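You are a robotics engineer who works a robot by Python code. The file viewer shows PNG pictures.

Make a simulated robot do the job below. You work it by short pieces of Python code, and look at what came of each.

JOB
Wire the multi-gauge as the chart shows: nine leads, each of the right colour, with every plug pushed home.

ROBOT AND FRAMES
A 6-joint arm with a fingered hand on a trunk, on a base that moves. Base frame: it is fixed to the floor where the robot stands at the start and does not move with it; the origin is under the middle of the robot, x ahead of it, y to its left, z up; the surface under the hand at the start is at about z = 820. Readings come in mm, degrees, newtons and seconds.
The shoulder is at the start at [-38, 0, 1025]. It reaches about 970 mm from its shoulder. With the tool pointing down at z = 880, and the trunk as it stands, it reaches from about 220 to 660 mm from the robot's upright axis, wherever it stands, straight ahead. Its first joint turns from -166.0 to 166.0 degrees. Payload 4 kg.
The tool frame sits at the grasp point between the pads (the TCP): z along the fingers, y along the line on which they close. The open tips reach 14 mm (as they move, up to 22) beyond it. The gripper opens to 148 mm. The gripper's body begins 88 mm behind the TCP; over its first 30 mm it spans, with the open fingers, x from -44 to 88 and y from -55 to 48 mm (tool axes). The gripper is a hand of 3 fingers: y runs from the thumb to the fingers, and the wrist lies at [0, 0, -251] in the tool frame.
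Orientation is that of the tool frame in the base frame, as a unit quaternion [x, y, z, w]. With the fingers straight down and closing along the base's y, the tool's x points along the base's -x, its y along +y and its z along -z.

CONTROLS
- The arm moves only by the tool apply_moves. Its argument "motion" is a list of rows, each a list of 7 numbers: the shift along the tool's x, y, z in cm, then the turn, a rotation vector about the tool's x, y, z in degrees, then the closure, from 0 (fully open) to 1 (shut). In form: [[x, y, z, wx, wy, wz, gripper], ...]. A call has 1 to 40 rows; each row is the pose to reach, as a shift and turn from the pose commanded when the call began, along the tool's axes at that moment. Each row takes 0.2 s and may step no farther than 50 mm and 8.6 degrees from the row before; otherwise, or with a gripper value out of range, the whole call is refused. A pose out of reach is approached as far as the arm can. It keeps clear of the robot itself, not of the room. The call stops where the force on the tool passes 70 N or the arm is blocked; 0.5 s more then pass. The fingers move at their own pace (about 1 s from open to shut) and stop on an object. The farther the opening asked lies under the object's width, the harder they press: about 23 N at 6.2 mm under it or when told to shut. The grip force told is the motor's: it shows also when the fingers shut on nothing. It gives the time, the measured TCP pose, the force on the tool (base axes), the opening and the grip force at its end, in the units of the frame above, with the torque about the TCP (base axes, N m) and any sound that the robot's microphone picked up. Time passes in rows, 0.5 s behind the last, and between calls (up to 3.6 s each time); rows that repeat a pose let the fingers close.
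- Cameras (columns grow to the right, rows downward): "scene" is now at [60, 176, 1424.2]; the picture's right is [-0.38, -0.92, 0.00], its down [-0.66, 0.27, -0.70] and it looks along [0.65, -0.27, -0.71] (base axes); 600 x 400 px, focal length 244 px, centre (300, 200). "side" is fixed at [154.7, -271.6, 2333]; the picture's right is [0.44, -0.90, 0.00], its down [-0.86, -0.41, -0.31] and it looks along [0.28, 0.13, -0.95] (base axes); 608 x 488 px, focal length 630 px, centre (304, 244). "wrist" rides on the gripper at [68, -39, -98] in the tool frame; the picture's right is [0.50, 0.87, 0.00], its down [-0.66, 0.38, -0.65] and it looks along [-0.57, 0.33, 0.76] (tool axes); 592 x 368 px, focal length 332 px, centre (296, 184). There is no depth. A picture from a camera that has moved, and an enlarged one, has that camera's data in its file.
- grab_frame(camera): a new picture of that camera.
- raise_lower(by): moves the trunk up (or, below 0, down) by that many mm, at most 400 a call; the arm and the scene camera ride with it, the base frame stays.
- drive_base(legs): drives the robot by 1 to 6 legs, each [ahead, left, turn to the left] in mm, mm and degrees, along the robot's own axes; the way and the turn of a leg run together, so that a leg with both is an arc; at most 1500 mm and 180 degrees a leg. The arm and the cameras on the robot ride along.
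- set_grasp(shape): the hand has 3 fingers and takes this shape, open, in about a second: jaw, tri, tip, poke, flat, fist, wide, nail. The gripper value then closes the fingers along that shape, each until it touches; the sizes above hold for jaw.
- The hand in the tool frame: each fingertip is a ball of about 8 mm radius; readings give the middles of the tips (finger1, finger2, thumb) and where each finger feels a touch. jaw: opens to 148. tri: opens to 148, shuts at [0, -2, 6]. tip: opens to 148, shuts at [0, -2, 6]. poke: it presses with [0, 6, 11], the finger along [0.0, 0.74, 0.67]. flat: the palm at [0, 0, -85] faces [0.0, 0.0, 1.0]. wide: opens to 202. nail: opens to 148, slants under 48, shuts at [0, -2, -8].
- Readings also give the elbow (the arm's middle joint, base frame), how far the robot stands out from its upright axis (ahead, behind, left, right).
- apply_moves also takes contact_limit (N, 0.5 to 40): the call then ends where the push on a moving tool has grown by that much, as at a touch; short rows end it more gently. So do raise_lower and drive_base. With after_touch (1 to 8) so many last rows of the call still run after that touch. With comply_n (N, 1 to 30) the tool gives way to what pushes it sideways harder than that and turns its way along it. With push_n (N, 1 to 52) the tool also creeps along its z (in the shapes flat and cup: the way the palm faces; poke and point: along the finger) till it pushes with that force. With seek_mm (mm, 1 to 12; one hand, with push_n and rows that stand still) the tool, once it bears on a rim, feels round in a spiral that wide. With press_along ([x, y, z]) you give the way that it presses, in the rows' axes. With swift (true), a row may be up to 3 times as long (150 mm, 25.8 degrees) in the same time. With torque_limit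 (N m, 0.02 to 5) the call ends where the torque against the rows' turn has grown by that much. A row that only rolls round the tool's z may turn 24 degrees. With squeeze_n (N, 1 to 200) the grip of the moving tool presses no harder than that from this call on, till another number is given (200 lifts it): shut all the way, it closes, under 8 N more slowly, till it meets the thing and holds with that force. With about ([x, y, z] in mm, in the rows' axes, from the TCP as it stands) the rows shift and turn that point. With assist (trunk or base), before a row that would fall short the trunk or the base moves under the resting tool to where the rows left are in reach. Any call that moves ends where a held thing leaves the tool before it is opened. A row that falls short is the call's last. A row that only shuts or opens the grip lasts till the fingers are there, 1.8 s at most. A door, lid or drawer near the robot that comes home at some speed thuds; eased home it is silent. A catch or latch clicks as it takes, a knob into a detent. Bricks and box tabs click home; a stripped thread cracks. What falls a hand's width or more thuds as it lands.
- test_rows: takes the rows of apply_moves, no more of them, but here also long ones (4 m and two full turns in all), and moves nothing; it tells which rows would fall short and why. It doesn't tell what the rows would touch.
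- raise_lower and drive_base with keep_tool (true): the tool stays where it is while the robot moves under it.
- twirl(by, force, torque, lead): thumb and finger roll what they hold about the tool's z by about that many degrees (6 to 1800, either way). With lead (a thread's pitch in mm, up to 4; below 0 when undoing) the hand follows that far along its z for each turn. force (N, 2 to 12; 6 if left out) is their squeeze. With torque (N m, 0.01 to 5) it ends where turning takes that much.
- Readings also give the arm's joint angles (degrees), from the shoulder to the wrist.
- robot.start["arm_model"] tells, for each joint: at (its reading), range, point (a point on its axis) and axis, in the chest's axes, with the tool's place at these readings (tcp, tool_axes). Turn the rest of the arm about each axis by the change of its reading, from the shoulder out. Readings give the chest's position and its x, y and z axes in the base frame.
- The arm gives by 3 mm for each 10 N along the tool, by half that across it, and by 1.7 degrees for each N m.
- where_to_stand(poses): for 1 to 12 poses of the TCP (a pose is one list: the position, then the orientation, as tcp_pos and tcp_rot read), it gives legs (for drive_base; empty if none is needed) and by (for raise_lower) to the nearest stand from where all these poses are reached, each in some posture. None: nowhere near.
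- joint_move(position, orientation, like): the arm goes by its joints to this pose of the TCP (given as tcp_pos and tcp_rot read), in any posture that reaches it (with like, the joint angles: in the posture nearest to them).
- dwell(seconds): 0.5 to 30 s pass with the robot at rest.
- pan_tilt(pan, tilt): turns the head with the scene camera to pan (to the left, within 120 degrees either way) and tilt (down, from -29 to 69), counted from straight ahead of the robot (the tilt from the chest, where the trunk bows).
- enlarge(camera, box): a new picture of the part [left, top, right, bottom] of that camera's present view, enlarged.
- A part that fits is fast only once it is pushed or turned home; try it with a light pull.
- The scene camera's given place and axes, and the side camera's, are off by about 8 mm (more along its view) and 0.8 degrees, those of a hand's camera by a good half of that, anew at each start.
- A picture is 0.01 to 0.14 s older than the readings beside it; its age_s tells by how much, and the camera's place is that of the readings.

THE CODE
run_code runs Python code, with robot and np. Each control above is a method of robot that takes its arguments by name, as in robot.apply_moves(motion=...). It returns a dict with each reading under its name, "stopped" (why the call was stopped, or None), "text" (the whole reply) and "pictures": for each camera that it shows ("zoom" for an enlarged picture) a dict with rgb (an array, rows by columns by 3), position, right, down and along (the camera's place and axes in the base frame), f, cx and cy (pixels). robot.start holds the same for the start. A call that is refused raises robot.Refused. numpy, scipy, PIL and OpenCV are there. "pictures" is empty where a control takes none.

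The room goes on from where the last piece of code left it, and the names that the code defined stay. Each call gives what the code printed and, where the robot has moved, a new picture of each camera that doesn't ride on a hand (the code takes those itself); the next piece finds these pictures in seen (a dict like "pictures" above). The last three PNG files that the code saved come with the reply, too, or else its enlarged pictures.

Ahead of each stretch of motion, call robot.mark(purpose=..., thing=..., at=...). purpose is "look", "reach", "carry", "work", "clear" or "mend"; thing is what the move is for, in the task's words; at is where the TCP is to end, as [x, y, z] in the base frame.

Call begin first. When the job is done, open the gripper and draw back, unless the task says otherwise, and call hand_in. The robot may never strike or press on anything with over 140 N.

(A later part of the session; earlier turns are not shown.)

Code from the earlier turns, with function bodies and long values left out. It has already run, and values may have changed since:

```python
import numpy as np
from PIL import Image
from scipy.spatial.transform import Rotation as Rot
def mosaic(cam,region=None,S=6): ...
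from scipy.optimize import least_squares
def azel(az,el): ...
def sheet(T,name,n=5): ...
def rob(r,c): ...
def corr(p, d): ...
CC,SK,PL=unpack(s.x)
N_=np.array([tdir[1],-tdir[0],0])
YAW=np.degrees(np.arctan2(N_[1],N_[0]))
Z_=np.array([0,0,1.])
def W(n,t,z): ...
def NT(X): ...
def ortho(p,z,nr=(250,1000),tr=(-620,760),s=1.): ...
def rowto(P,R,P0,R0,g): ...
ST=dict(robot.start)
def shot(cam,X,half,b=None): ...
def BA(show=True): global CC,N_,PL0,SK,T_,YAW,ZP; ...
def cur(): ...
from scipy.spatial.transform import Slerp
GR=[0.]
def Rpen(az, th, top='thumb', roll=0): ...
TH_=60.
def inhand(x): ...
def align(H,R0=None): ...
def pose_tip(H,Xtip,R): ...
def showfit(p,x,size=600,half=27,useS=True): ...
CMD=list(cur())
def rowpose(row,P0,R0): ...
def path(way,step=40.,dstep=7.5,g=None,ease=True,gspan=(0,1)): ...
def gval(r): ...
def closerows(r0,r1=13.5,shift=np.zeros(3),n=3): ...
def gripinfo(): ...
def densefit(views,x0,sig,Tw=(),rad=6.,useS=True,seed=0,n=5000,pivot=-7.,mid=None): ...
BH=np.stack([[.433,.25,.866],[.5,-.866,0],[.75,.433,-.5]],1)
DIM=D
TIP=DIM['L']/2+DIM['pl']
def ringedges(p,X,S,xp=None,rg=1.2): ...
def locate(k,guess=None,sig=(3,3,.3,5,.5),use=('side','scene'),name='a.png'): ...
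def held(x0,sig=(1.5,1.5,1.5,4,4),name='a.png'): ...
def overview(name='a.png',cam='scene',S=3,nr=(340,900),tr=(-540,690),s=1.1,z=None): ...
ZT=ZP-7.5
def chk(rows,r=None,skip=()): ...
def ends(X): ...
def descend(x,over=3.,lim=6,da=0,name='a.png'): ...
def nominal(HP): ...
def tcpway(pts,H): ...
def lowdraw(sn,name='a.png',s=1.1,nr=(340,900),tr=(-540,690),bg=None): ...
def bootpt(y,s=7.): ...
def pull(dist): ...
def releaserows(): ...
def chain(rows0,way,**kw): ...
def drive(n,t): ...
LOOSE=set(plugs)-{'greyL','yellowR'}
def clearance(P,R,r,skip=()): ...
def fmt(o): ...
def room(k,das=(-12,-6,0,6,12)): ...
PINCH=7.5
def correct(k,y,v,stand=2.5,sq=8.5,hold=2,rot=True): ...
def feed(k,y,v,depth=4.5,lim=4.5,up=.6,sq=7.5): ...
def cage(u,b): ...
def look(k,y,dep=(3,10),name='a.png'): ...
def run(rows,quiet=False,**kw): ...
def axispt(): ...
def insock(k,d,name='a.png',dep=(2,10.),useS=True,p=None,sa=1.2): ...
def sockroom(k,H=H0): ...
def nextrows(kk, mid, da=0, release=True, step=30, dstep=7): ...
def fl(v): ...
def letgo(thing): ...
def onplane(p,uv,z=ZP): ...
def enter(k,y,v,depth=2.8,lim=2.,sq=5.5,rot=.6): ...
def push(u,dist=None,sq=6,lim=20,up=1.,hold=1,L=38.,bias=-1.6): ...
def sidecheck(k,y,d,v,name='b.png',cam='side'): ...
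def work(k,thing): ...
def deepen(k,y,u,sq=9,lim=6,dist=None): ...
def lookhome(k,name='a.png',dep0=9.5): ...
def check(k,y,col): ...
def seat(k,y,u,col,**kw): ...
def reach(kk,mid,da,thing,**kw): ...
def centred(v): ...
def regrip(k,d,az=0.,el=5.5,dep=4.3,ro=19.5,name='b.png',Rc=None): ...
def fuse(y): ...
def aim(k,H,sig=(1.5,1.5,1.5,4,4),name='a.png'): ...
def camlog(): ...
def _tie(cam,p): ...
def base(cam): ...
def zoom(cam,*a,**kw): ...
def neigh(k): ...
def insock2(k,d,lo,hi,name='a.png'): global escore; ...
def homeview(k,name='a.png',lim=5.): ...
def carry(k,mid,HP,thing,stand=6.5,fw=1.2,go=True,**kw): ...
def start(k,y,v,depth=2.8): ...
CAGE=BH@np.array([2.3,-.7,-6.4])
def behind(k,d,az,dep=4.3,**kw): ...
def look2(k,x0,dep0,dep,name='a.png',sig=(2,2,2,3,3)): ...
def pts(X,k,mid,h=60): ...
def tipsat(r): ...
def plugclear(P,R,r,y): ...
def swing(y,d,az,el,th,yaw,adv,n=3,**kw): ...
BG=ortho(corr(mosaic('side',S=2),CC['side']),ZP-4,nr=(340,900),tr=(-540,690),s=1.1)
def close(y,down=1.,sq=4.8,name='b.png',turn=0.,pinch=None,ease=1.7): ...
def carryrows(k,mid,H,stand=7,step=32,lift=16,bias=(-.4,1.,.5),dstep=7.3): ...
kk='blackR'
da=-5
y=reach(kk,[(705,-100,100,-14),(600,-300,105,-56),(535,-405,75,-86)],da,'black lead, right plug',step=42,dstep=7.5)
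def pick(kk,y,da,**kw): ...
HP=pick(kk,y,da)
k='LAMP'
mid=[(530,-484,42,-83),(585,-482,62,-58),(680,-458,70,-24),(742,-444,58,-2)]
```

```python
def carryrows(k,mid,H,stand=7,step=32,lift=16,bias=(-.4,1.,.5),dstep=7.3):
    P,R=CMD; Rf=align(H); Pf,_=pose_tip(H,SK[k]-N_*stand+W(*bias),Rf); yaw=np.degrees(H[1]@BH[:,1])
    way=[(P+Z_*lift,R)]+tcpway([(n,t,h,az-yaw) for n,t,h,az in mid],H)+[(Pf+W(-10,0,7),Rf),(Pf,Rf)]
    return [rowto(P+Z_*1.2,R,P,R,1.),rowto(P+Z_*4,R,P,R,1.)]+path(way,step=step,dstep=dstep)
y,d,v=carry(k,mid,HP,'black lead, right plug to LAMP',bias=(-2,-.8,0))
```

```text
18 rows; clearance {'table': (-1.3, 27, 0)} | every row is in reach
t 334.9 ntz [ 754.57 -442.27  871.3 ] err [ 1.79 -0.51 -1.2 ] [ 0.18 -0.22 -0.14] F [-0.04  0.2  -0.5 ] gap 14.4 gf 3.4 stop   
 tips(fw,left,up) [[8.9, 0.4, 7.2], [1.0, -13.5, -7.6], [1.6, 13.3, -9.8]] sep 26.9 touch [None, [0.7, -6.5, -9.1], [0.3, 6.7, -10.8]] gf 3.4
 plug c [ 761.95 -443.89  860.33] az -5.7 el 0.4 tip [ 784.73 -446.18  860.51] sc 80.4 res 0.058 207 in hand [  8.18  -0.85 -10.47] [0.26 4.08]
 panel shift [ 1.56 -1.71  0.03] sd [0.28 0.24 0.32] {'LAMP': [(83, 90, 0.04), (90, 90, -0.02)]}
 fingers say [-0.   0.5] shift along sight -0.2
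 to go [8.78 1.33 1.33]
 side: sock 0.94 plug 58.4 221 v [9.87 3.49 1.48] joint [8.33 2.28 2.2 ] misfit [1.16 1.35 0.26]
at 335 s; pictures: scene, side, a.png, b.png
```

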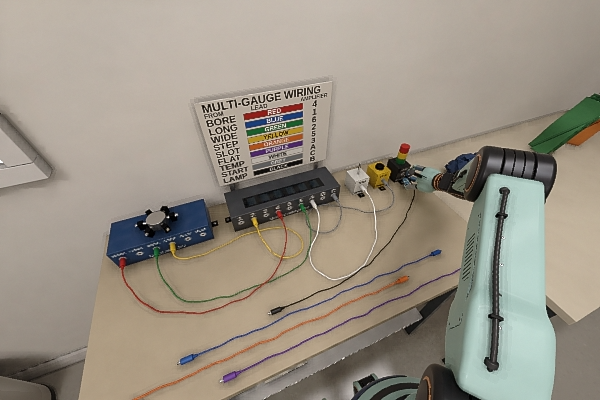

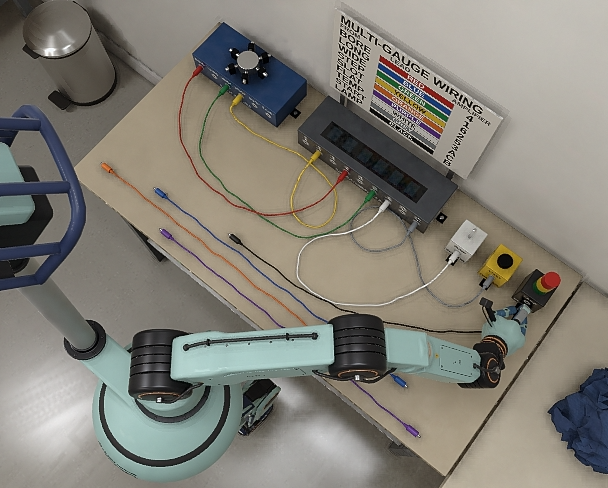

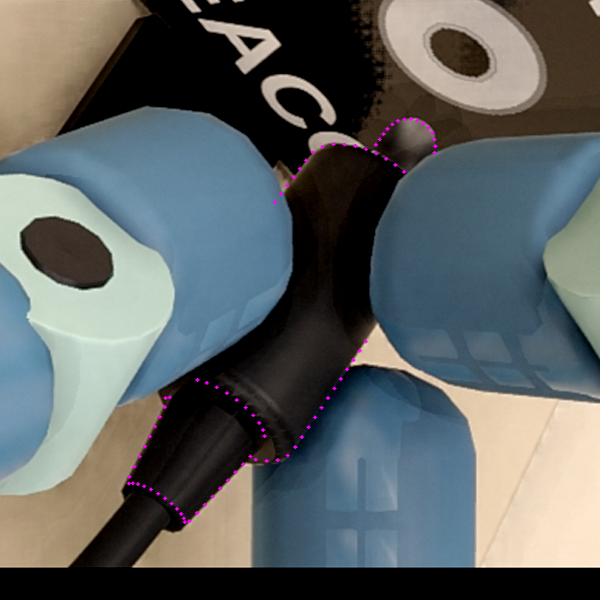

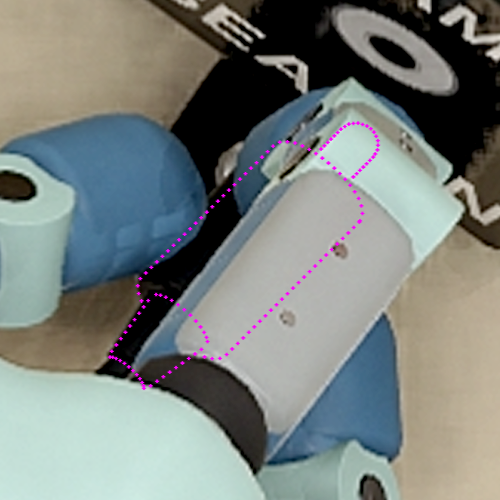

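```python
Image.fromarray(base('wrist')['rgb']).resize((1184,736),Image.LANCZOS).save('c.png')
def start(k,y,v,depth=2.5,rot=.8):
    y,u,d,v=enter(k,y,v,depth=depth,sq=4.8,rot=rot); dep,miss,s=centred(v); t=np.array(ST['fingertips'])@BH; sep=t[2,1]-t[1,1]; print(' depth',round(dep,1),'miss',round(miss,2),'along sight',round(s,1))
    if dep>.2 and miss<.7 and abs(s)<1.6 and ST['gripper_force']>1.5 and sep>24.7:
        u=np.array([dep,(y[3]-YAW)*.7,y[4]*.7+.6,0,0]); y,u,d=deepen(k,y,u)
    else: print('NOT deepened')
    return y,u,d,v
work(k,'black lead, push plug into LAMP'); y,u,d,v=start(k,y,np.array([8.6,1.4,1.4]),depth=2.7)
```

```text
t 336.8 ntz [ 764.24 -442.84  874.2 ] err [ 0.3  -0.08  0.11] [ 0.21 -0.05 -0.04] F [-1.07 -0.24  0.  ] gap 14.5 gf 3.6 stop   
 tips(fw,left,up) [[8.9, 0.4, 7.2], [1.7, -11.8, -7.3], [1.6, 13.3, -9.8]] sep 25.2 touch [None, [0.6, -6.9, -8.8], [0.9, 7.2, -9.9]] gf 3.6
 plug c [ 771.29 -444.    862.93] az 1.1 el -2.0 tip [ 794.17 -443.56  862.14] sc 81.5 res 0.03 216 in hand [  7.87  -1.   -10.73] [2.41 2.18]
 panel shift [ 1.17 -0.84 -0.08] sd [0.52 0.37 0.63] {'LAMP': [(19, 29, 0.08), (48, 48, -0.02)]}
 to go [-1.14 -0.31 -0.27]
 in socket LAMP: depth 0.9 az -0.3 el -4.2 (touch [-2.4 -5.9]) off [ 0.07 -0.15] score 63/107 in hand [  7.68  -0.67 -10.34]
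 depth 1.4 miss 0.1 along sight 0.5
t 339.0 ntz [ 767.57 -442.59  873.6 ] err [ 0.   -0.03  0.51] [ 0.26 -0.06 -0.14] F [-3.63  0.61 -0.5 ] gap 13.7 gf 9.2 stop stopped in row 6: the force on the tool changed by as much as was aske  
 tips(fw,left,up) [[3.3, -0.0, 2.7], [1.6, -11.8, -6.3], [0.6, 12.5, -9.0]] sep 24.3 touch [[3.1, -1.2, -4.4], [1.8, -6.3, -7.5], [1.5, 6.0, -9.9]] gf 9.2
 panel shift [-1.04 -0.36 -0.7 ] sd [0.8  0.64 0.98] {'LAMP': [(5, 11, 0.06), (10, 25, -0.03)]}
 in socket LAMP: depth 5.6 az -0.3 el -4.9 (touch [-1.6 -9. ]) off [-0.25  0.25] score 54/94 in hand [  6.79  -0.81 -10.15]
 boot in hand [-13.7   -1.21  -9.88]
at 339 s; pictures: scene, side, c.png, b.png, a.png
```

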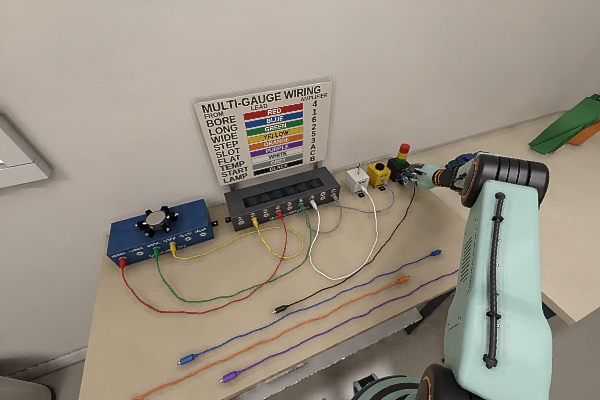

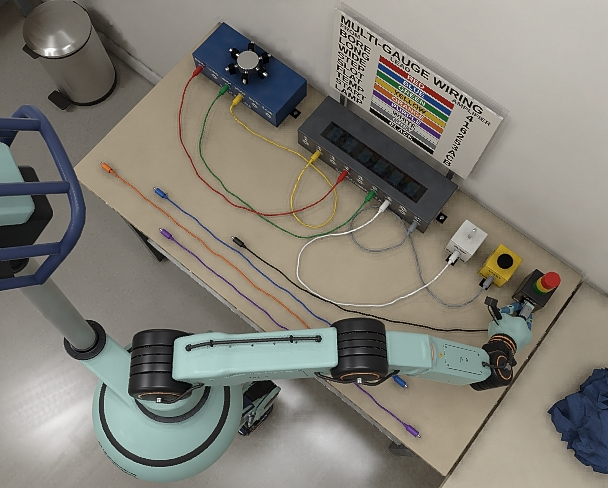

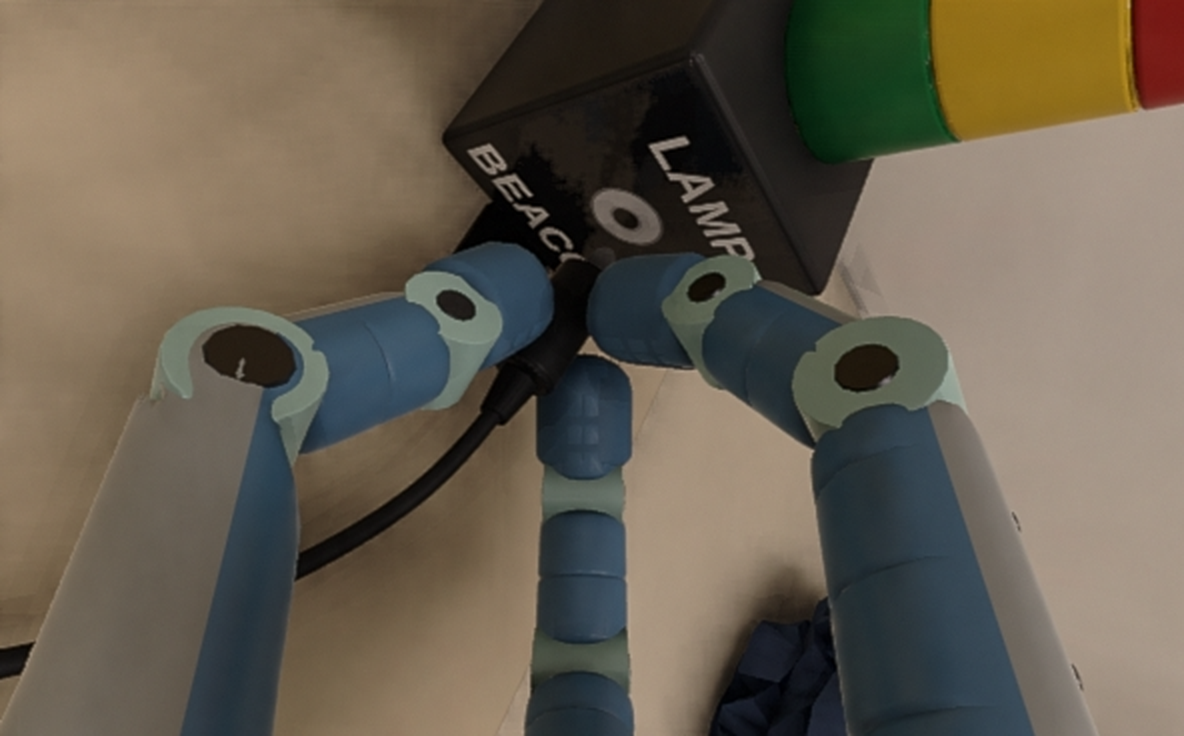

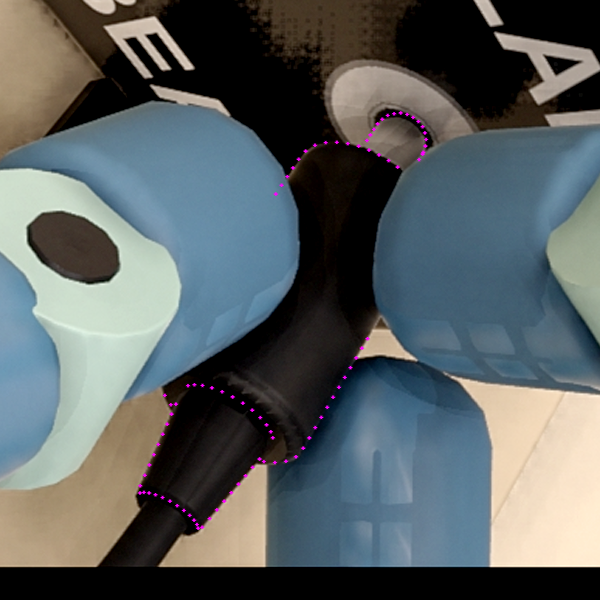

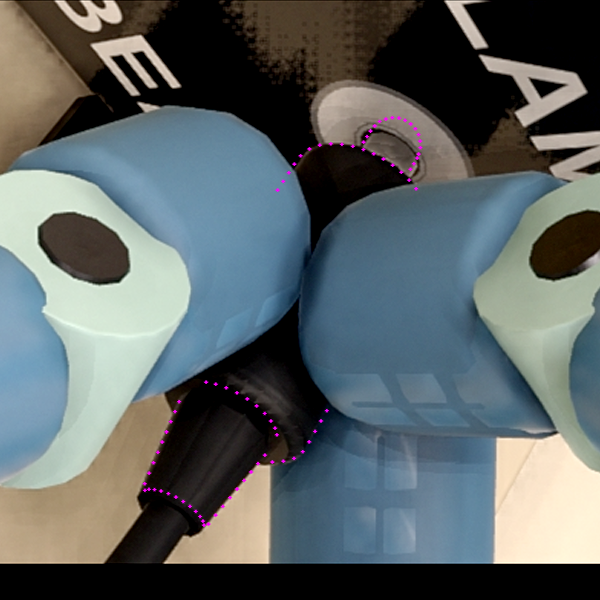

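```python
def regrip(k,d,az=0.,el=4.5,dep=4.3,ro=19.5,name='b.png',Rc=None):
    P,R=CMD; Rc=Rpen(YAW,TH_,'f1') if Rc is None else Rc; a=azel(YAW+az,el); B=SK[k]+W(*d)+a*(dep-DIM['pl']-DIM['L']-7.)
    F=-NT(ST['wrist_force'])[0]; P0=P-N_*F*.3; Pt=P0+(B-Rc@CAGE-cur()[0]); gap=(SK[k]+W(*d)-cur()[0])@N_; P1=P0-N_*np.clip(25.3-gap,0,1.5)
    sl=Slerp([0,1],Rot.from_matrix([R,Rc])); D=Pt-P1; Dn=N_*(D@N_); Dl=D-Dn
    rows=[rowto(P1,R,P,R,gval(ro)),rowto(P1+Dn*.12,R,P,R,gval(ro))]
    for fn,f2,rr in((.55,.12,ro),(.92,.58,ro),(1,1,17.5)): rows.append(rowto(P1+Dn*fn+Dl*f2,sl(f2).as_matrix(),P,R,gval(rr)))
    print(' regrip shift',NT(D),'gap',round(gap,1))
    r=run(rows); return look2(k,np.r_[B+a*20.5,YAW+az,el],dep,(2,7),name,sig=(2,2,2,4,4))
def behind(k,d,az,dep=4.3,**kw):
    y,u,d,b=regrip(k,d,az=az,dep=dep,**kw)
    if u[0]>2.5 and np.abs(b-[2.3,-.7,-6.4]).max()<5: cage(u,b); return look2(k,y,u[0]-.3,(2,u[0]+.8))[:3]
    print('NOT caged'); return y,u,d
y,u,d,b=look2(k,y,4.3,(2,7),'c.png')
y,u,d=behind(k,d,-2.5,dep=4.2)
```

```text
plug c [ 773.69 -443.8   862.81] az 0.8 el -2.4 tip [ 796.57 -443.49  861.84] sc 66.6 res 0.047 184 in hand [  6.91  -1.07 -10.31] [2.2  1.69]
 panel shift [ 0.66 -0.44 -0.04] sd [0.52 0.4  0.63] {'LAMP': [(15, 19, 0.07), (48, 48, -0.02)]}
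 in socket LAMP: depth 4.0 az 0.9 el -2.6 (touch [-1.7 -6.8]) off [-0.01  0.01] score 58/97 in hand [  6.83  -1.04 -10.34]
 boot in hand [-13.64  -1.88 -10.87]
 regrip shift [-16.04   1.53  -8.36] gap 25.0
t 340.5 ntz [ 750.76 -442.62  864.1 ] err [ 0.66 -1.59 -0.63] [0.33 0.21 0.13] F [-1.3   0.32  0.9 ] gap 18.9 gf 0.0 stop   
 plug c [ 771.86 -443.49  861.52] az -4.8 el 0.4 tip [ 794.68 -445.4   861.69] sc 93.3 res 0.049 236 in hand [21.11 -0.93 -2.5 ] [-4.88  0.65]
 panel shift [-0.1  -2.24 -0.02] sd [0.65 0.39 0.51] {'LAMP': [(13, 13, 0.01), (53, 53, -0.02)]}
 in socket LAMP: depth 3.9 az -2.0 el 4.8 (touch [0. 2.]) off [ 0.11 -0.21] score 87/131 in hand [22.06 -1.93 -3.87]
 boot in hand [ 1.65 -1.17 -5.66]
t 342.3 ntz [ 751.01 -441.95  866.9 ] err [ 0.07  0.96 -0.79] [ 0.31  0.22 -0.04] F [-1.48  0.18 -0.7 ] gap 6.7 gf 3.5 stop   
 tips(fw,left,up) [[9.4, -0.3, 6.1], [1.9, -10.3, -7.9], [2.7, 8.8, -7.3]] sep 19.1 touch [[8.4, 0.2, -1.5], [3.6, -4.4, -8.3], [3.2, 2.8, -7.7]] gf 3.5
 plug c [ 773.44 -443.28  860.97] az -4.4 el -3.5 tip [ 796.23 -445.02  859.57] sc 55.4 res 0.069 152 in hand [22.45 -1.35 -5.83] [-4.32 -3.26]
 panel shift [ 0.42 -0.66 -0.47] sd [0.48 0.3  0.4 ] {'LAMP': [(23, 27, 0.07), (62, 62, -0.02)]}
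 in socket LAMP: depth 3.6 az -0.7 el 2.9 (touch [-1.5  4. ]) off [-0.15  0.01] score 50/79 in hand [22.04 -1.68 -6.29]
 boot in hand [ 1.57 -1.47 -7.41]
at 342 s; pictures: scene, side, c.png, b.png, a.png
```

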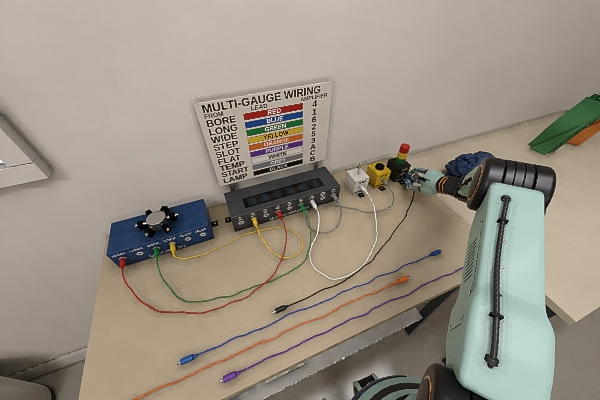

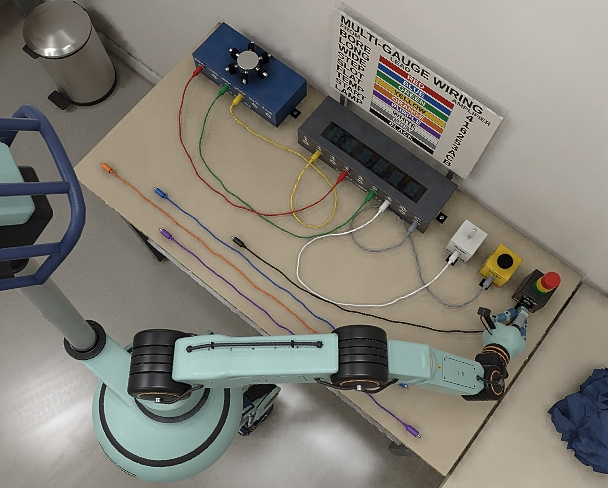

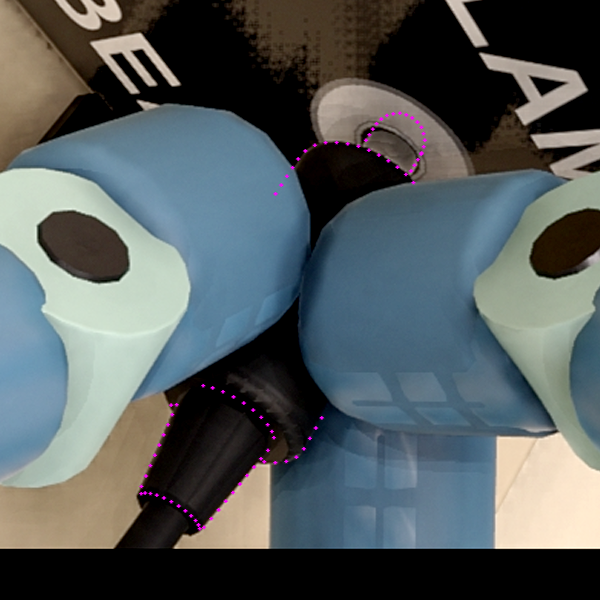

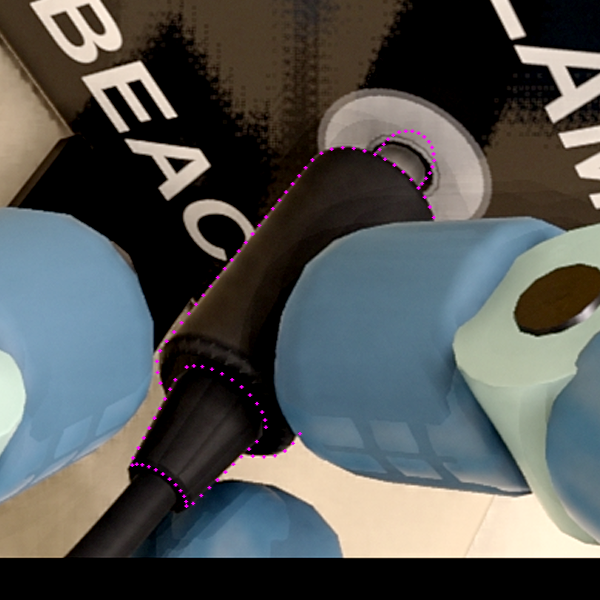

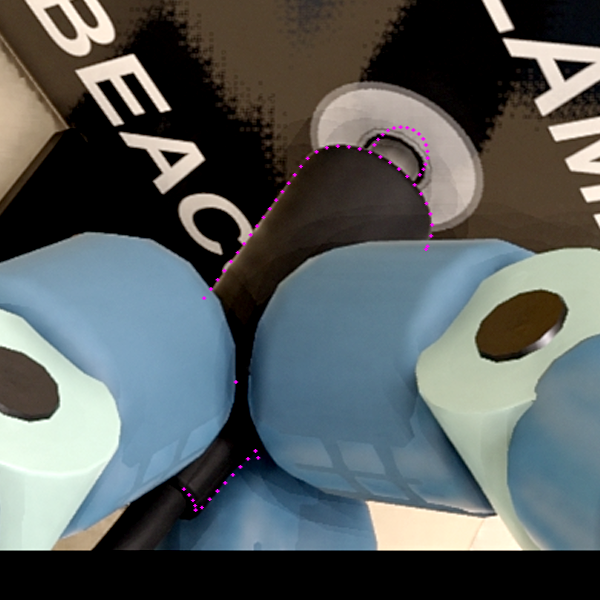

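```python
y,u,d=seat(k,y,u,'black',bias=0.,up=1.)
```

```text
t 344.4 ntz [ 759.47 -443.51  871.1 ] err [-5.29 -0.17  1.14] [ 0.26  0.12 -0.18] F [-15.44   1.62  -1.9 ] gap 7.3 gf 5.3 stop   snap
 tips(fw,left,up) [[6.5, 0.4, 3.5], [2.5, -9.5, -7.9], [2.7, 9.0, -7.4]] sep 18.4 touch [[6.8, 0.9, -2.6], [3.5, -5.4, -8.8], [4.6, 5.6, -8.3]] gf 5.3
 dist 13.8 heard snap
 plug c [ 779.68 -444.29  863.06] az 0.2 el -1.0 tip [ 802.57 -444.23  862.67] sc 52.2 res 0.048 152 in hand [20.22 -0.76 -7.99] [ 0.35 -0.87]
 panel shift [ 0.84 -0.88  1.12] sd [0.63 0.39 0.57] {'LAMP': [(0, 0, None), (41, 41, 0.01)]}
 in socket LAMP: depth 9.9 az 1.7 el 0.8 (touch [-1.1  1. ]) off [-0.15  0.04] score 50/72 in hand [20.26 -0.91 -8.12]
t 345.8 ntz [ 756.13 -444.17  868.3 ] err [ 2.62 -0.83 -0.46] [ 0.18 -0.15 -0.08] F [2.14 1.41 0.9 ] gap 5.9 gf 6.2 stop   
 pull mean F [2.53 0.2  1.01]
 plug c [ 780.62 -445.92  861.07] az -3.8 el -3.8 tip [ 803.42 -447.43  859.56] sc 51.9 res 0.067 149 in hand [24.47 -1.74 -7.29] [-3.73 -3.91]
 panel shift [ 0.52 -2.36  0.27] sd [0.6  0.38 0.5 ] {'LAMP': [(0, 0, None), (49, 49, -0.02)]}
 in socket LAMP: depth 9.7 az 0.4 el 2.4 (touch [-1.5  2.5]) off [-0.06 -0.1 ] score 51/80 in hand [23.07 -1.36 -6.78]
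{'C': 'grey', '2': 'yellow', 'STEP': 'yellow', 'WIDE': 'green', 'BORE': 'red', '4': 'red', '6': 'green', 'START': 'grey', 'TEMP': 'white', 'A': 'white', 'LAMP': 'black'}
at 346 s; pictures: scene, side, a.png, b.png
```

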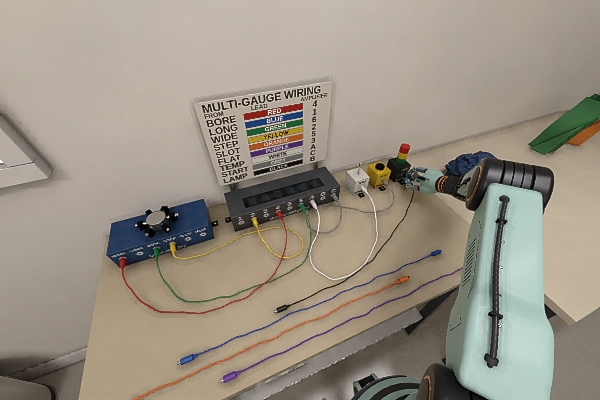

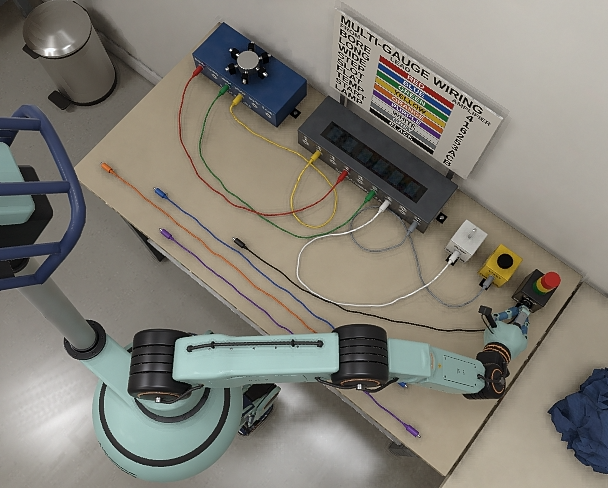

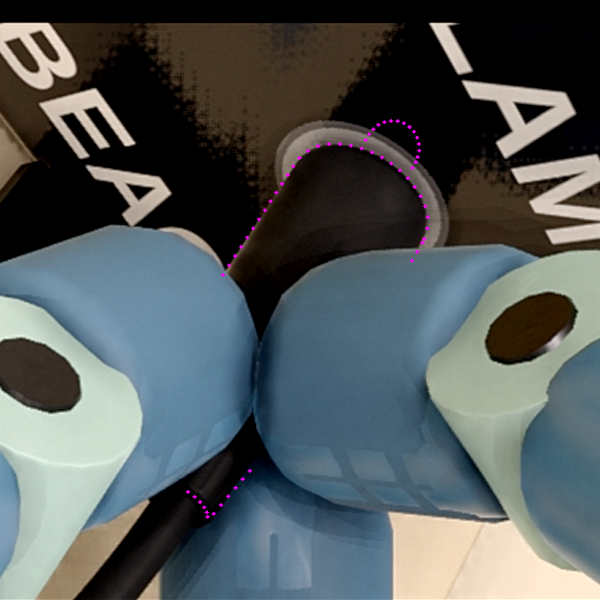

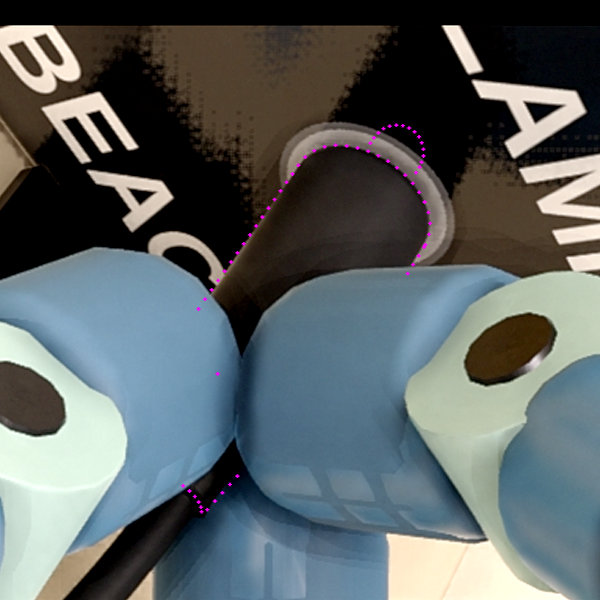

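```python
letgo('black lead, plug in LAMP')
def depthfix(k,cam,name=None):
    p=shot(cam,SK[k]-N_*14,26); x0=np.r_[SK[k]+N_*(9.4-TIP),YAW,1.]
    x,sc,q=densefit([p],x0,(2,2,.3,3,2),useS=False,pivot=13.5); d=NT(x[:3]+azel(*x[3:])*13.5-SK[k]); best=None
    for dn in(0,-.8,.8):
        dd=d+[dn,0,0]
        for rg in(1.2,.8,.6):
            E=ringedges(p,SK[k]+W(*dd),None,x,rg)
            def res(v):
                X=SK[k]+W(v[0]-5,v[1]-5,d[2]); return np.concatenate([np.linalg.norm(c+e*(((X+N_*n_-c)@N_)/(e@N_))[:,None]-X-N_*n_,axis=1)-r0 for c,e,r0,n_ in E[1:]])
            s=least_squares(lambda v:np.r_[rob(res(v)/.15,1.2),(v-5-d[:2])/1.5],dd[:2]+5,diff_step=1e-3); dd=np.r_[s.x-5,d[2]]
        r_=res(s.x); n=(np.abs(r_)<.25).sum()
        if best is None or n>best[0]: best=(n,dd,len(r_))
    im=showfit(p,x,400,24,False)
    print(k,cam,'face before ring',(best[1]-d).round(2),'az',round(x[3]-YAW,1),'el',round(x[4],1),'n',best[0],best[2],'sc',sc); return im
T=[]
for cam in('side','scene'):
    for s in('A','C','TEMP','START'): T.append(depthfix(s,cam))
sheet(T,'a.png',4)
```

```text
t 347.0 ntz [ 746.83 -441.57  892.7 ] err [ 1.31  1.78 -2.06] [ 0.1  -0.1  -0.25] F [ 0.4  0.5 -0.5] gap 28.1 gf 0.1 stop   
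Traceback (most recent call last):
  File "code205", line 18, in <module>
    for s in('A','C','TEMP','START'): T.append(depthfix(s,cam))
                                               ~~~~~~~~^^^^^^^
  File "code205", line 8, in depthfix
    E=ringedges(p,SK[k]+W(*dd),None,x,rg)
  File "code46", line 9, in ringedges
    d=Pe-p['position']; dep=np.linalg.norm(d,axis=1); d/=dep[:,None]; C=S[:,:3]-p['position']; s=d@C.T
                                                                        ~^^^^^^
TypeError: 'NoneType' object is not subscriptable
at 347 s; pictures: scene, side, 1855_zoom.png
```

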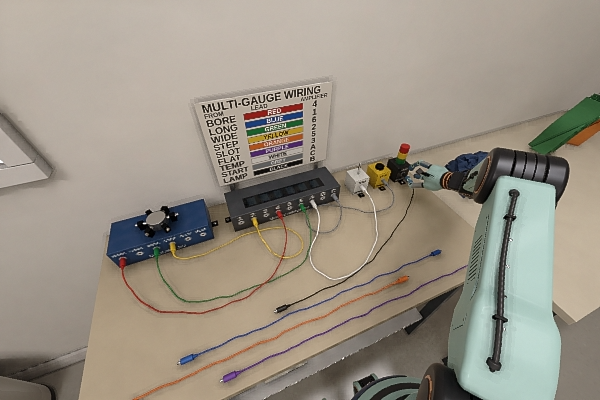

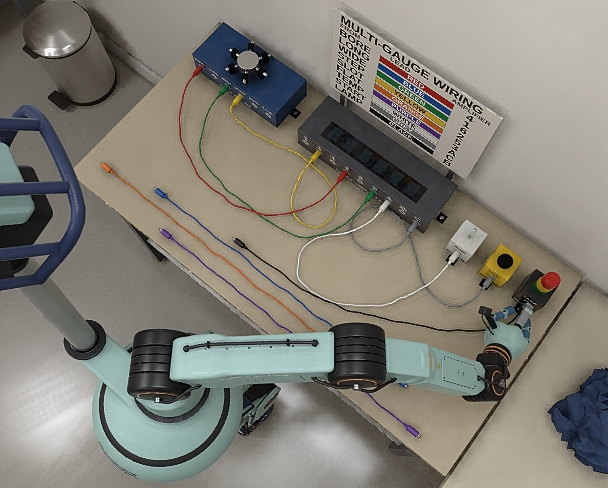

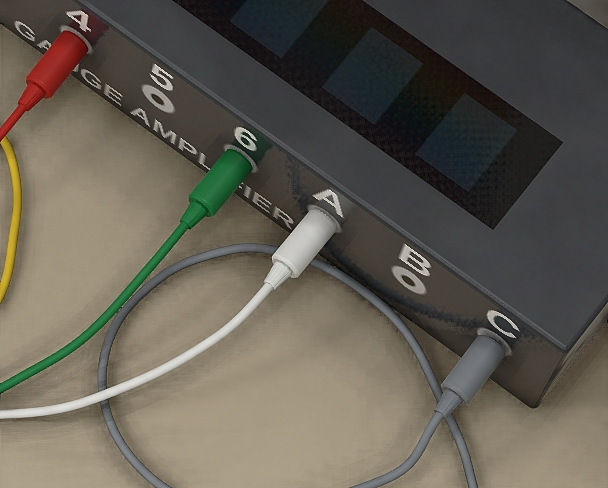

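```python
def depthfix(k,cam,name=None):
    p=shot(cam,SK[k]-N_*14,26); x0=np.r_[SK[k]+N_*(9.4-TIP),YAW,1.]; S=np.array([[0,0,-5000.,1.]])
    x,sc,q=densefit([p],x0,(2,2,.3,3,2),useS=False,pivot=13.5); d=NT(x[:3]+azel(*x[3:])*13.5-SK[k]); best=None
    for dn in(0,-.8,.8):
        dd=d+[dn,0,0]
        for rg in(1.2,.8,.6):
            E=ringedges(p,SK[k]+W(*dd),S,x,rg)
            def res(v):
                X=SK[k]+W(v[0]-5,v[1]-5,d[2]); return np.concatenate([np.linalg.norm(c+e*(((X+N_*n_-c)@N_)/(e@N_))[:,None]-X-N_*n_,axis=1)-r0 for c,e,r0,n_ in E[1:]])
            s=least_squares(lambda v:np.r_[rob(res(v)/.15,1.2),(v-5-d[:2])/1.5],dd[:2]+5,diff_step=1e-3); dd=np.r_[s.x-5,d[2]]
        r_=res(s.x); n=(np.abs(r_)<.25).sum()
        if best is None or n>best[0]: best=(n,dd,len(r_))
    im=showfit(p,x,400,24,False)
    print(k,cam,'ring beyond face',(best[1]-d).round(2),'face',d.round(2),'az',round(x[3]-YAW,1),'el',round(x[4],1),'n',best[0],best[2],'sc',sc); return im
T=[]
for cam in('side','scene'):
    for s in('A','C','TEMP','START'): T.append(depthfix(s,cam))
sheet(T,'a.png',4)
```

```text
A side ring beyond face [0.33 0.02 0.  ] face [-0.1   0.12  0.27] az -0.5 el 2.1 n 27 44 sc 130.0
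C side ring beyond face [2.   0.18 0.  ] face [-2.09 -0.15  0.19] az 1.3 el -1.0 n 42 52 sc 98.3
TEMP side ring beyond face [-0.96 -0.    0.  ] face [ 0.55 -0.01  0.25] az -0.8 el 2.7 n 16 29 sc 129.5
START side ring beyond face [1.28 0.06 0.  ] face [-1.39 -0.1   0.27] az -0.3 el 0.6 n 31 39 sc 127.4
A scene ring beyond face [-0.22  0.53  0.  ] face [ 0.27 -0.06  0.27] az -1.3 el 1.8 n 38 45 sc 120.8
C scene ring beyond face [ 1.45 -0.16  0.  ] face [-1.92  0.47  0.19] az -0.7 el 0.7 n 33 50 sc 100.3
TEMP scene ring beyond face [-1.19 -0.3   0.  ] face [0.46 0.33 0.21] az 0.0 el -0.8 n 15 25 sc 107.5
START scene ring beyond face [ 0.25 -0.34  0.  ] face [-0.98  1.01  0.19] az -0.6 el 2.1 n 31 42 sc 90.5
at 347 s; pictures: a.png
```

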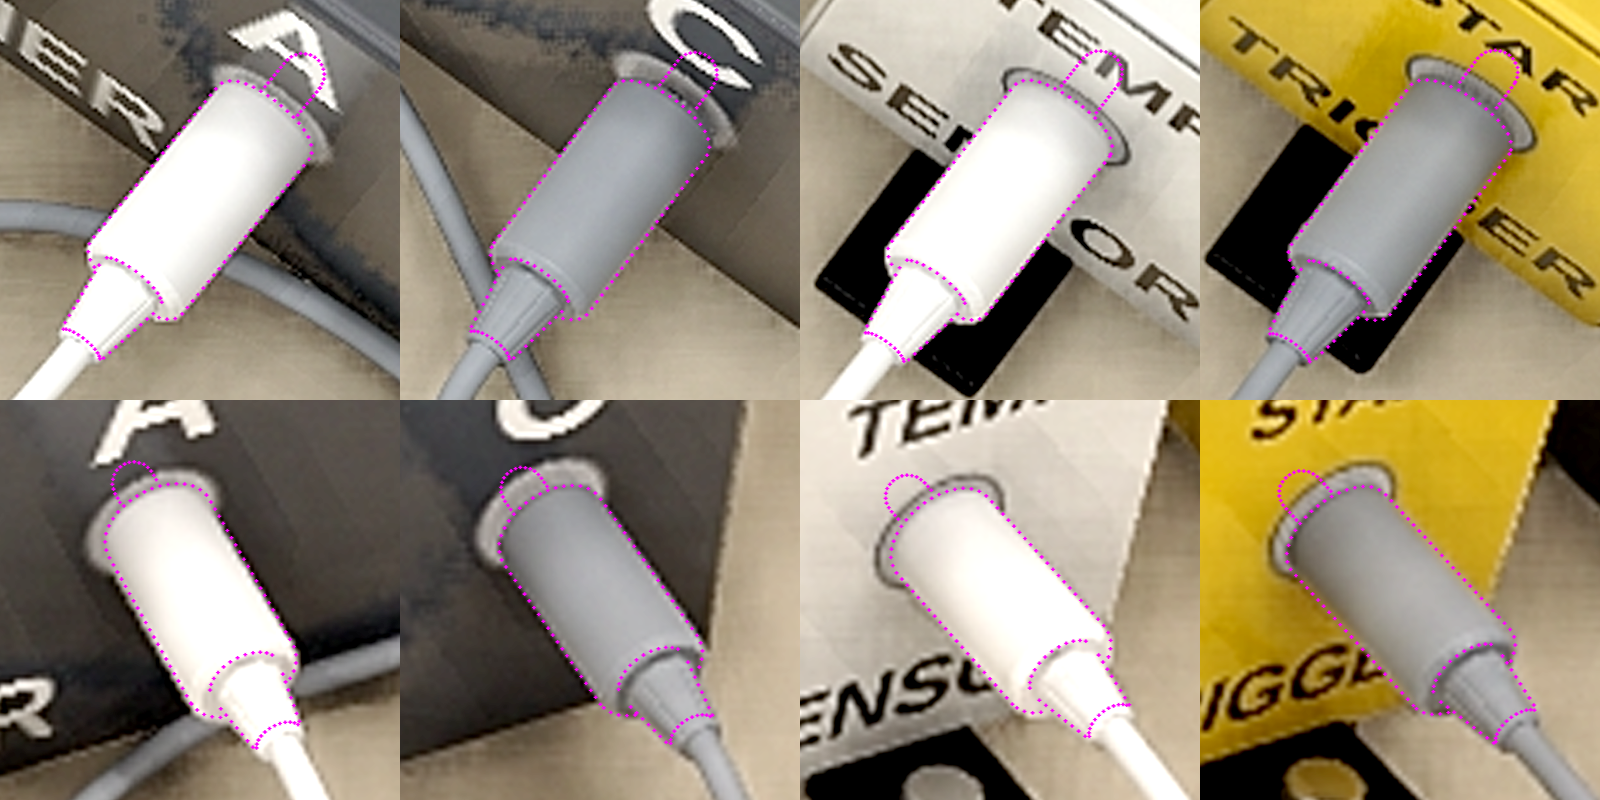

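```python
import inspect
ims=[]
for k in ['BORE','WIDE','STEP','2','4','6','A','C','TEMP','START','LAMP']:
    try:
        ims.append(depthfix(k,'side'))
    except Exception as e: print(k,'ERR',e)
print(type(ims[0]), getattr(ims[0],'size',None))
from PIL import Image
def tile(ims,nc,name):
    ims=[Image.fromarray(np.asarray(i)) if not isinstance(i,Image.Image) else i for i in ims]
    w,h=ims[0].size; nr=(len(ims)+nc-1)//nc; M=Image.new('RGB',(w*nc,h*nr))
    for j,i in enumerate(ims): M.paste(i,((j%nc)*w,(j//nc)*h))
    M.save(name)
tile(ims,4,'a.png')
```

```text
BORE side ring beyond face [-0.04  0.04  0.  ] face [-0.26 -0.2   0.23] az 2.6 el 0.8 n 28 47 sc 131.5
WIDE side ring beyond face [0.11 0.02 0.  ] face [-0.31 -0.07  0.2 ] az 1.5 el 0.6 n 37 48 sc 123.6
STEP side ring beyond face [0.33 0.27 0.  ] face [-0.49 -0.34  0.21] az 0.6 el 1.6 n 33 48 sc 116.2
2 side ring beyond face [ 0.2  -0.43  0.  ] face [-0.09  0.46  0.25] az 0.6 el 0.7 n 30 48 sc 121.7
4 side ring beyond face [0.11 0.42 0.  ] face [-0.18 -0.44  0.2 ] az 0.5 el 2.3 n 33 49 sc 122.4
6 side ring beyond face [0.09 0.14 0.  ] face [0.07 0.07 0.26] az -0.8 el 3.1 n 29 48 sc 129.1
A side ring beyond face [ 0.3  -0.07  0.  ] face [-0.07  0.14  0.19] az -0.5 el 2.1 n 29 44 sc 130.0
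C side ring beyond face [1.97 0.18 0.  ] face [-2.1  -0.13  0.19] az 1.4 el -1.2 n 39 52 sc 98.6
TEMP side ring beyond face [-0.94  0.01  0.  ] face [ 0.53 -0.03  0.24] az -0.8 el 2.7 n 16 29 sc 129.6
START side ring beyond face [1.27 0.07 0.  ] face [-1.38 -0.1   0.25] az -0.4 el 0.6 n 30 40 sc 127.2
LAMP side ring beyond face [-0.38 -0.4   0.  ] face [1.43 1.98 0.25] az 6.1 el 3.2 n 15 28 sc 86.9
<class 'numpy.ndarray'> 480000
at 347 s; pictures: a.png
```

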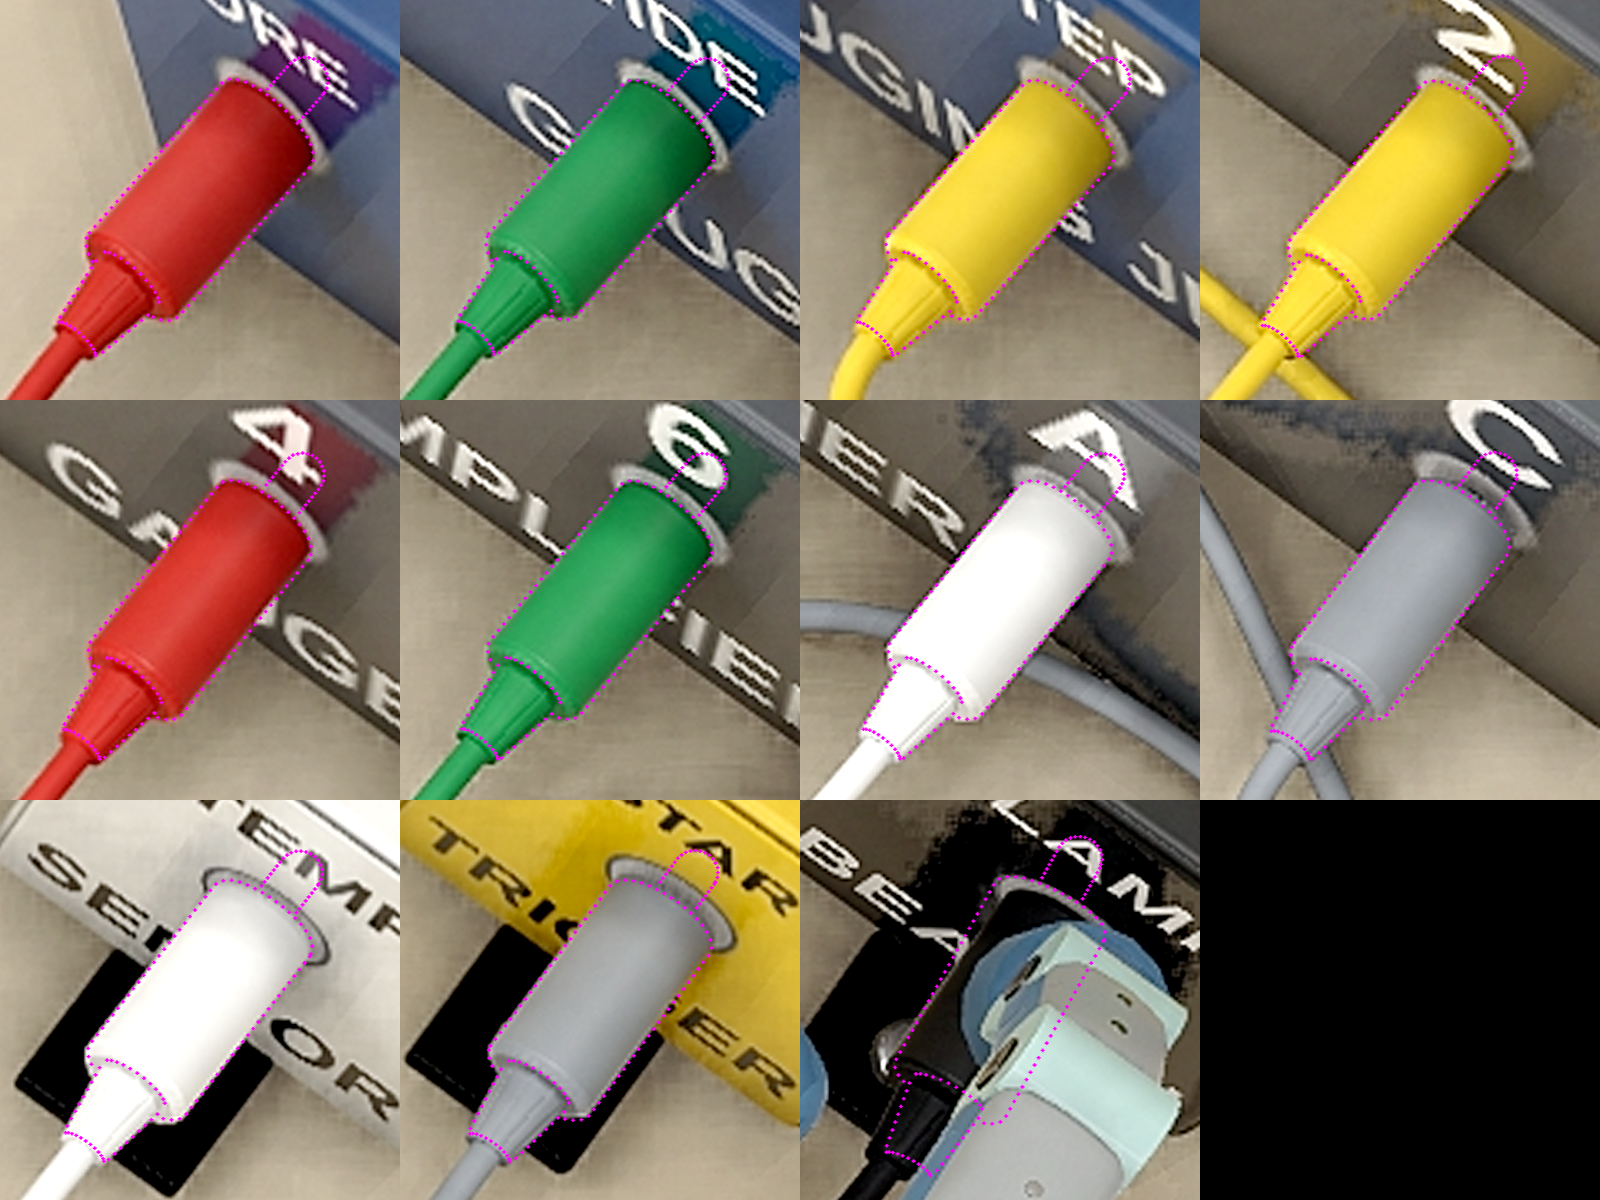

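```python
print(NT(cur()[0]), GR, BH, TIP, DIM)
```

```text
[ 746.83 -441.57  892.7 ] [0.8178137651821862] [[ 0.43  0.5   0.75]
 [ 0.25 -0.87  0.43]
 [ 0.87  0.   -0.5 ]] 22.9 {'R': 7.0, 'L': 27.0, 'fil': 0.9, 'pr': 2.6, 'pl': 9.4, 'b0': 4.5, 'b1': 3.0, 'bl': 10.1, 'pf': 2.45, 'd3': -0.17, 'd4': -0.4}
at 347 s; pictures: none, as the robot has not moved
```

```python
m=overview('a.png','side',S=3)
m=overview('b.png','scene',S=3)
```

```text
at 347 s; pictures: a.png, b.png
```

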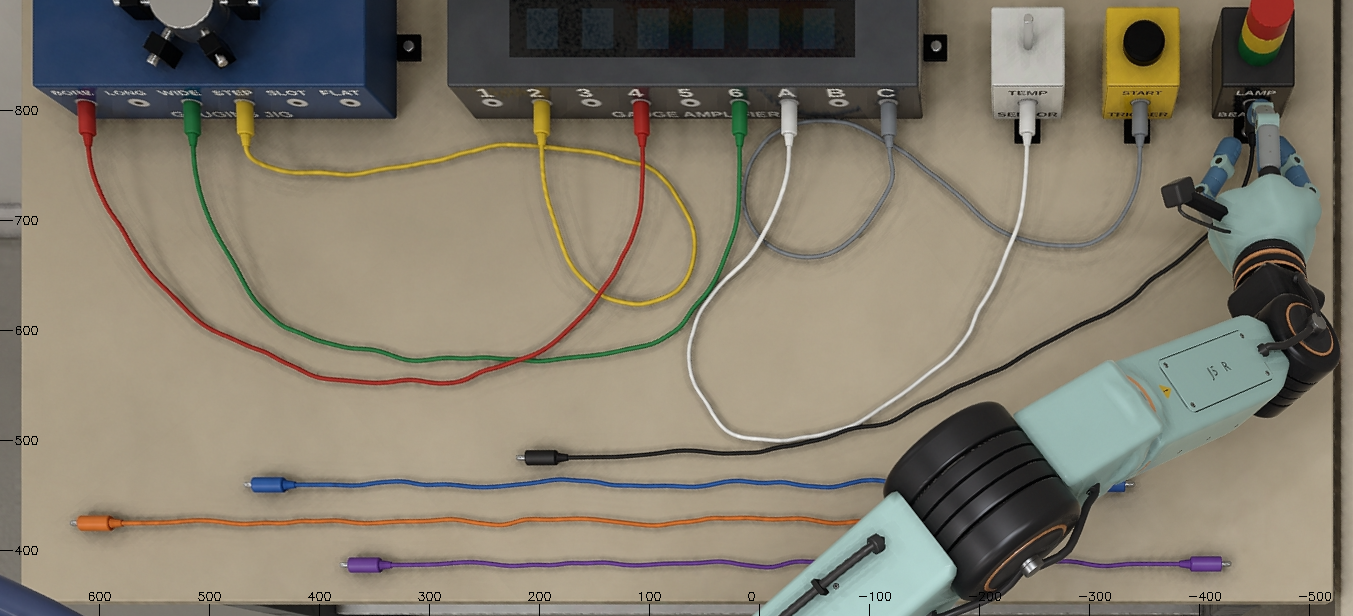

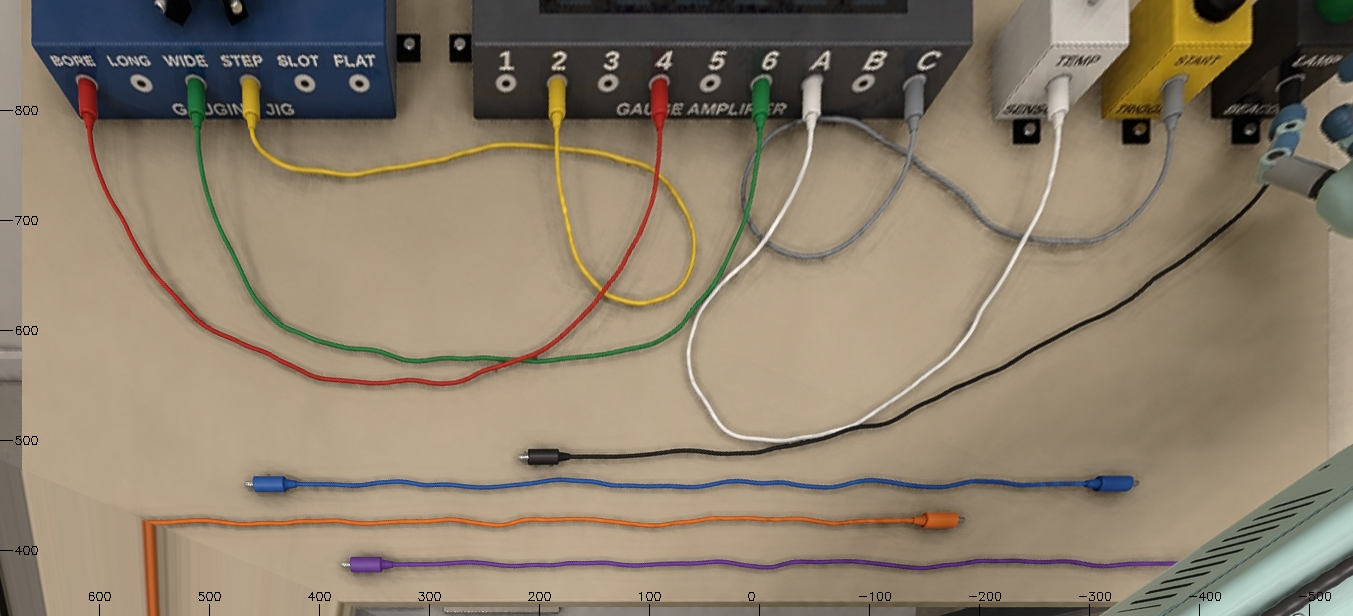

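```python
print('last d',d, NT(CMD[0]))
Rc=Rpen(YAW,TH_,'f1')
def cagepose(k,dep,d): 
    B=SK[k]+W(*d)+azel(YAW,1.)*(dep-43.4); return B-Rc@CAGE
dS=np.array([-1.5,-.8,0.])
Pc=cagepose('START',8.1,dS); print(NT(Pc))
P,R=CMD
way=[(P+W(-4,12,16),Rc),(Pc+W(-12,-18,46),Rc),(Pc+W(-8,0,28),Rc),(Pc+W(-3,0,10),Rc),(Pc+W(-1,0,0),Rc)]
rows=path(way,step=26,g=gval(18),gspan=(.7,1)); chk(rows)
for r_ in rows: print(NT(rowpose(r_,*CMD)[0]), fmt(clearance(*rowpose(r_,*CMD),8+74.1*(1-r_[6]))))
```

```text
last d [ 0.52 -2.36  0.27] [ 745.52 -443.34  894.76]
[ 752.77 -343.38  867.74]
8 rows; clearance {'table': (25.8, 21, 7), 'plugSTART': (4.3, 0, 7)} | every row is in reach
[ 743.84 -439.36  902.45] {'table': (59.1, 21)}
[ 740.54 -425.97  911.38] {'table': (68.0, 21)}
[ 739.01 -400.89  912.95] {'table': (69.6, 21)}
[ 739.65 -375.71  913.62] {'table': (70.3, 21)}
[ 741.86 -351.88  909.11] {'table': (65.7, 21)}
[ 747.31 -343.23  887.39] {'plugSTART': (12.8, 21), 'table': (44.3, 21)}
[ 750.85 -343.38  872.69] {'plugSTART': (5.9, 42), 'table': (30.2, 21)}
[ 751.77 -343.38  867.74] {'plugSTART': (4.3, 0), 'table': (25.8, 21)}
at 347 s; pictures: scene, side
```

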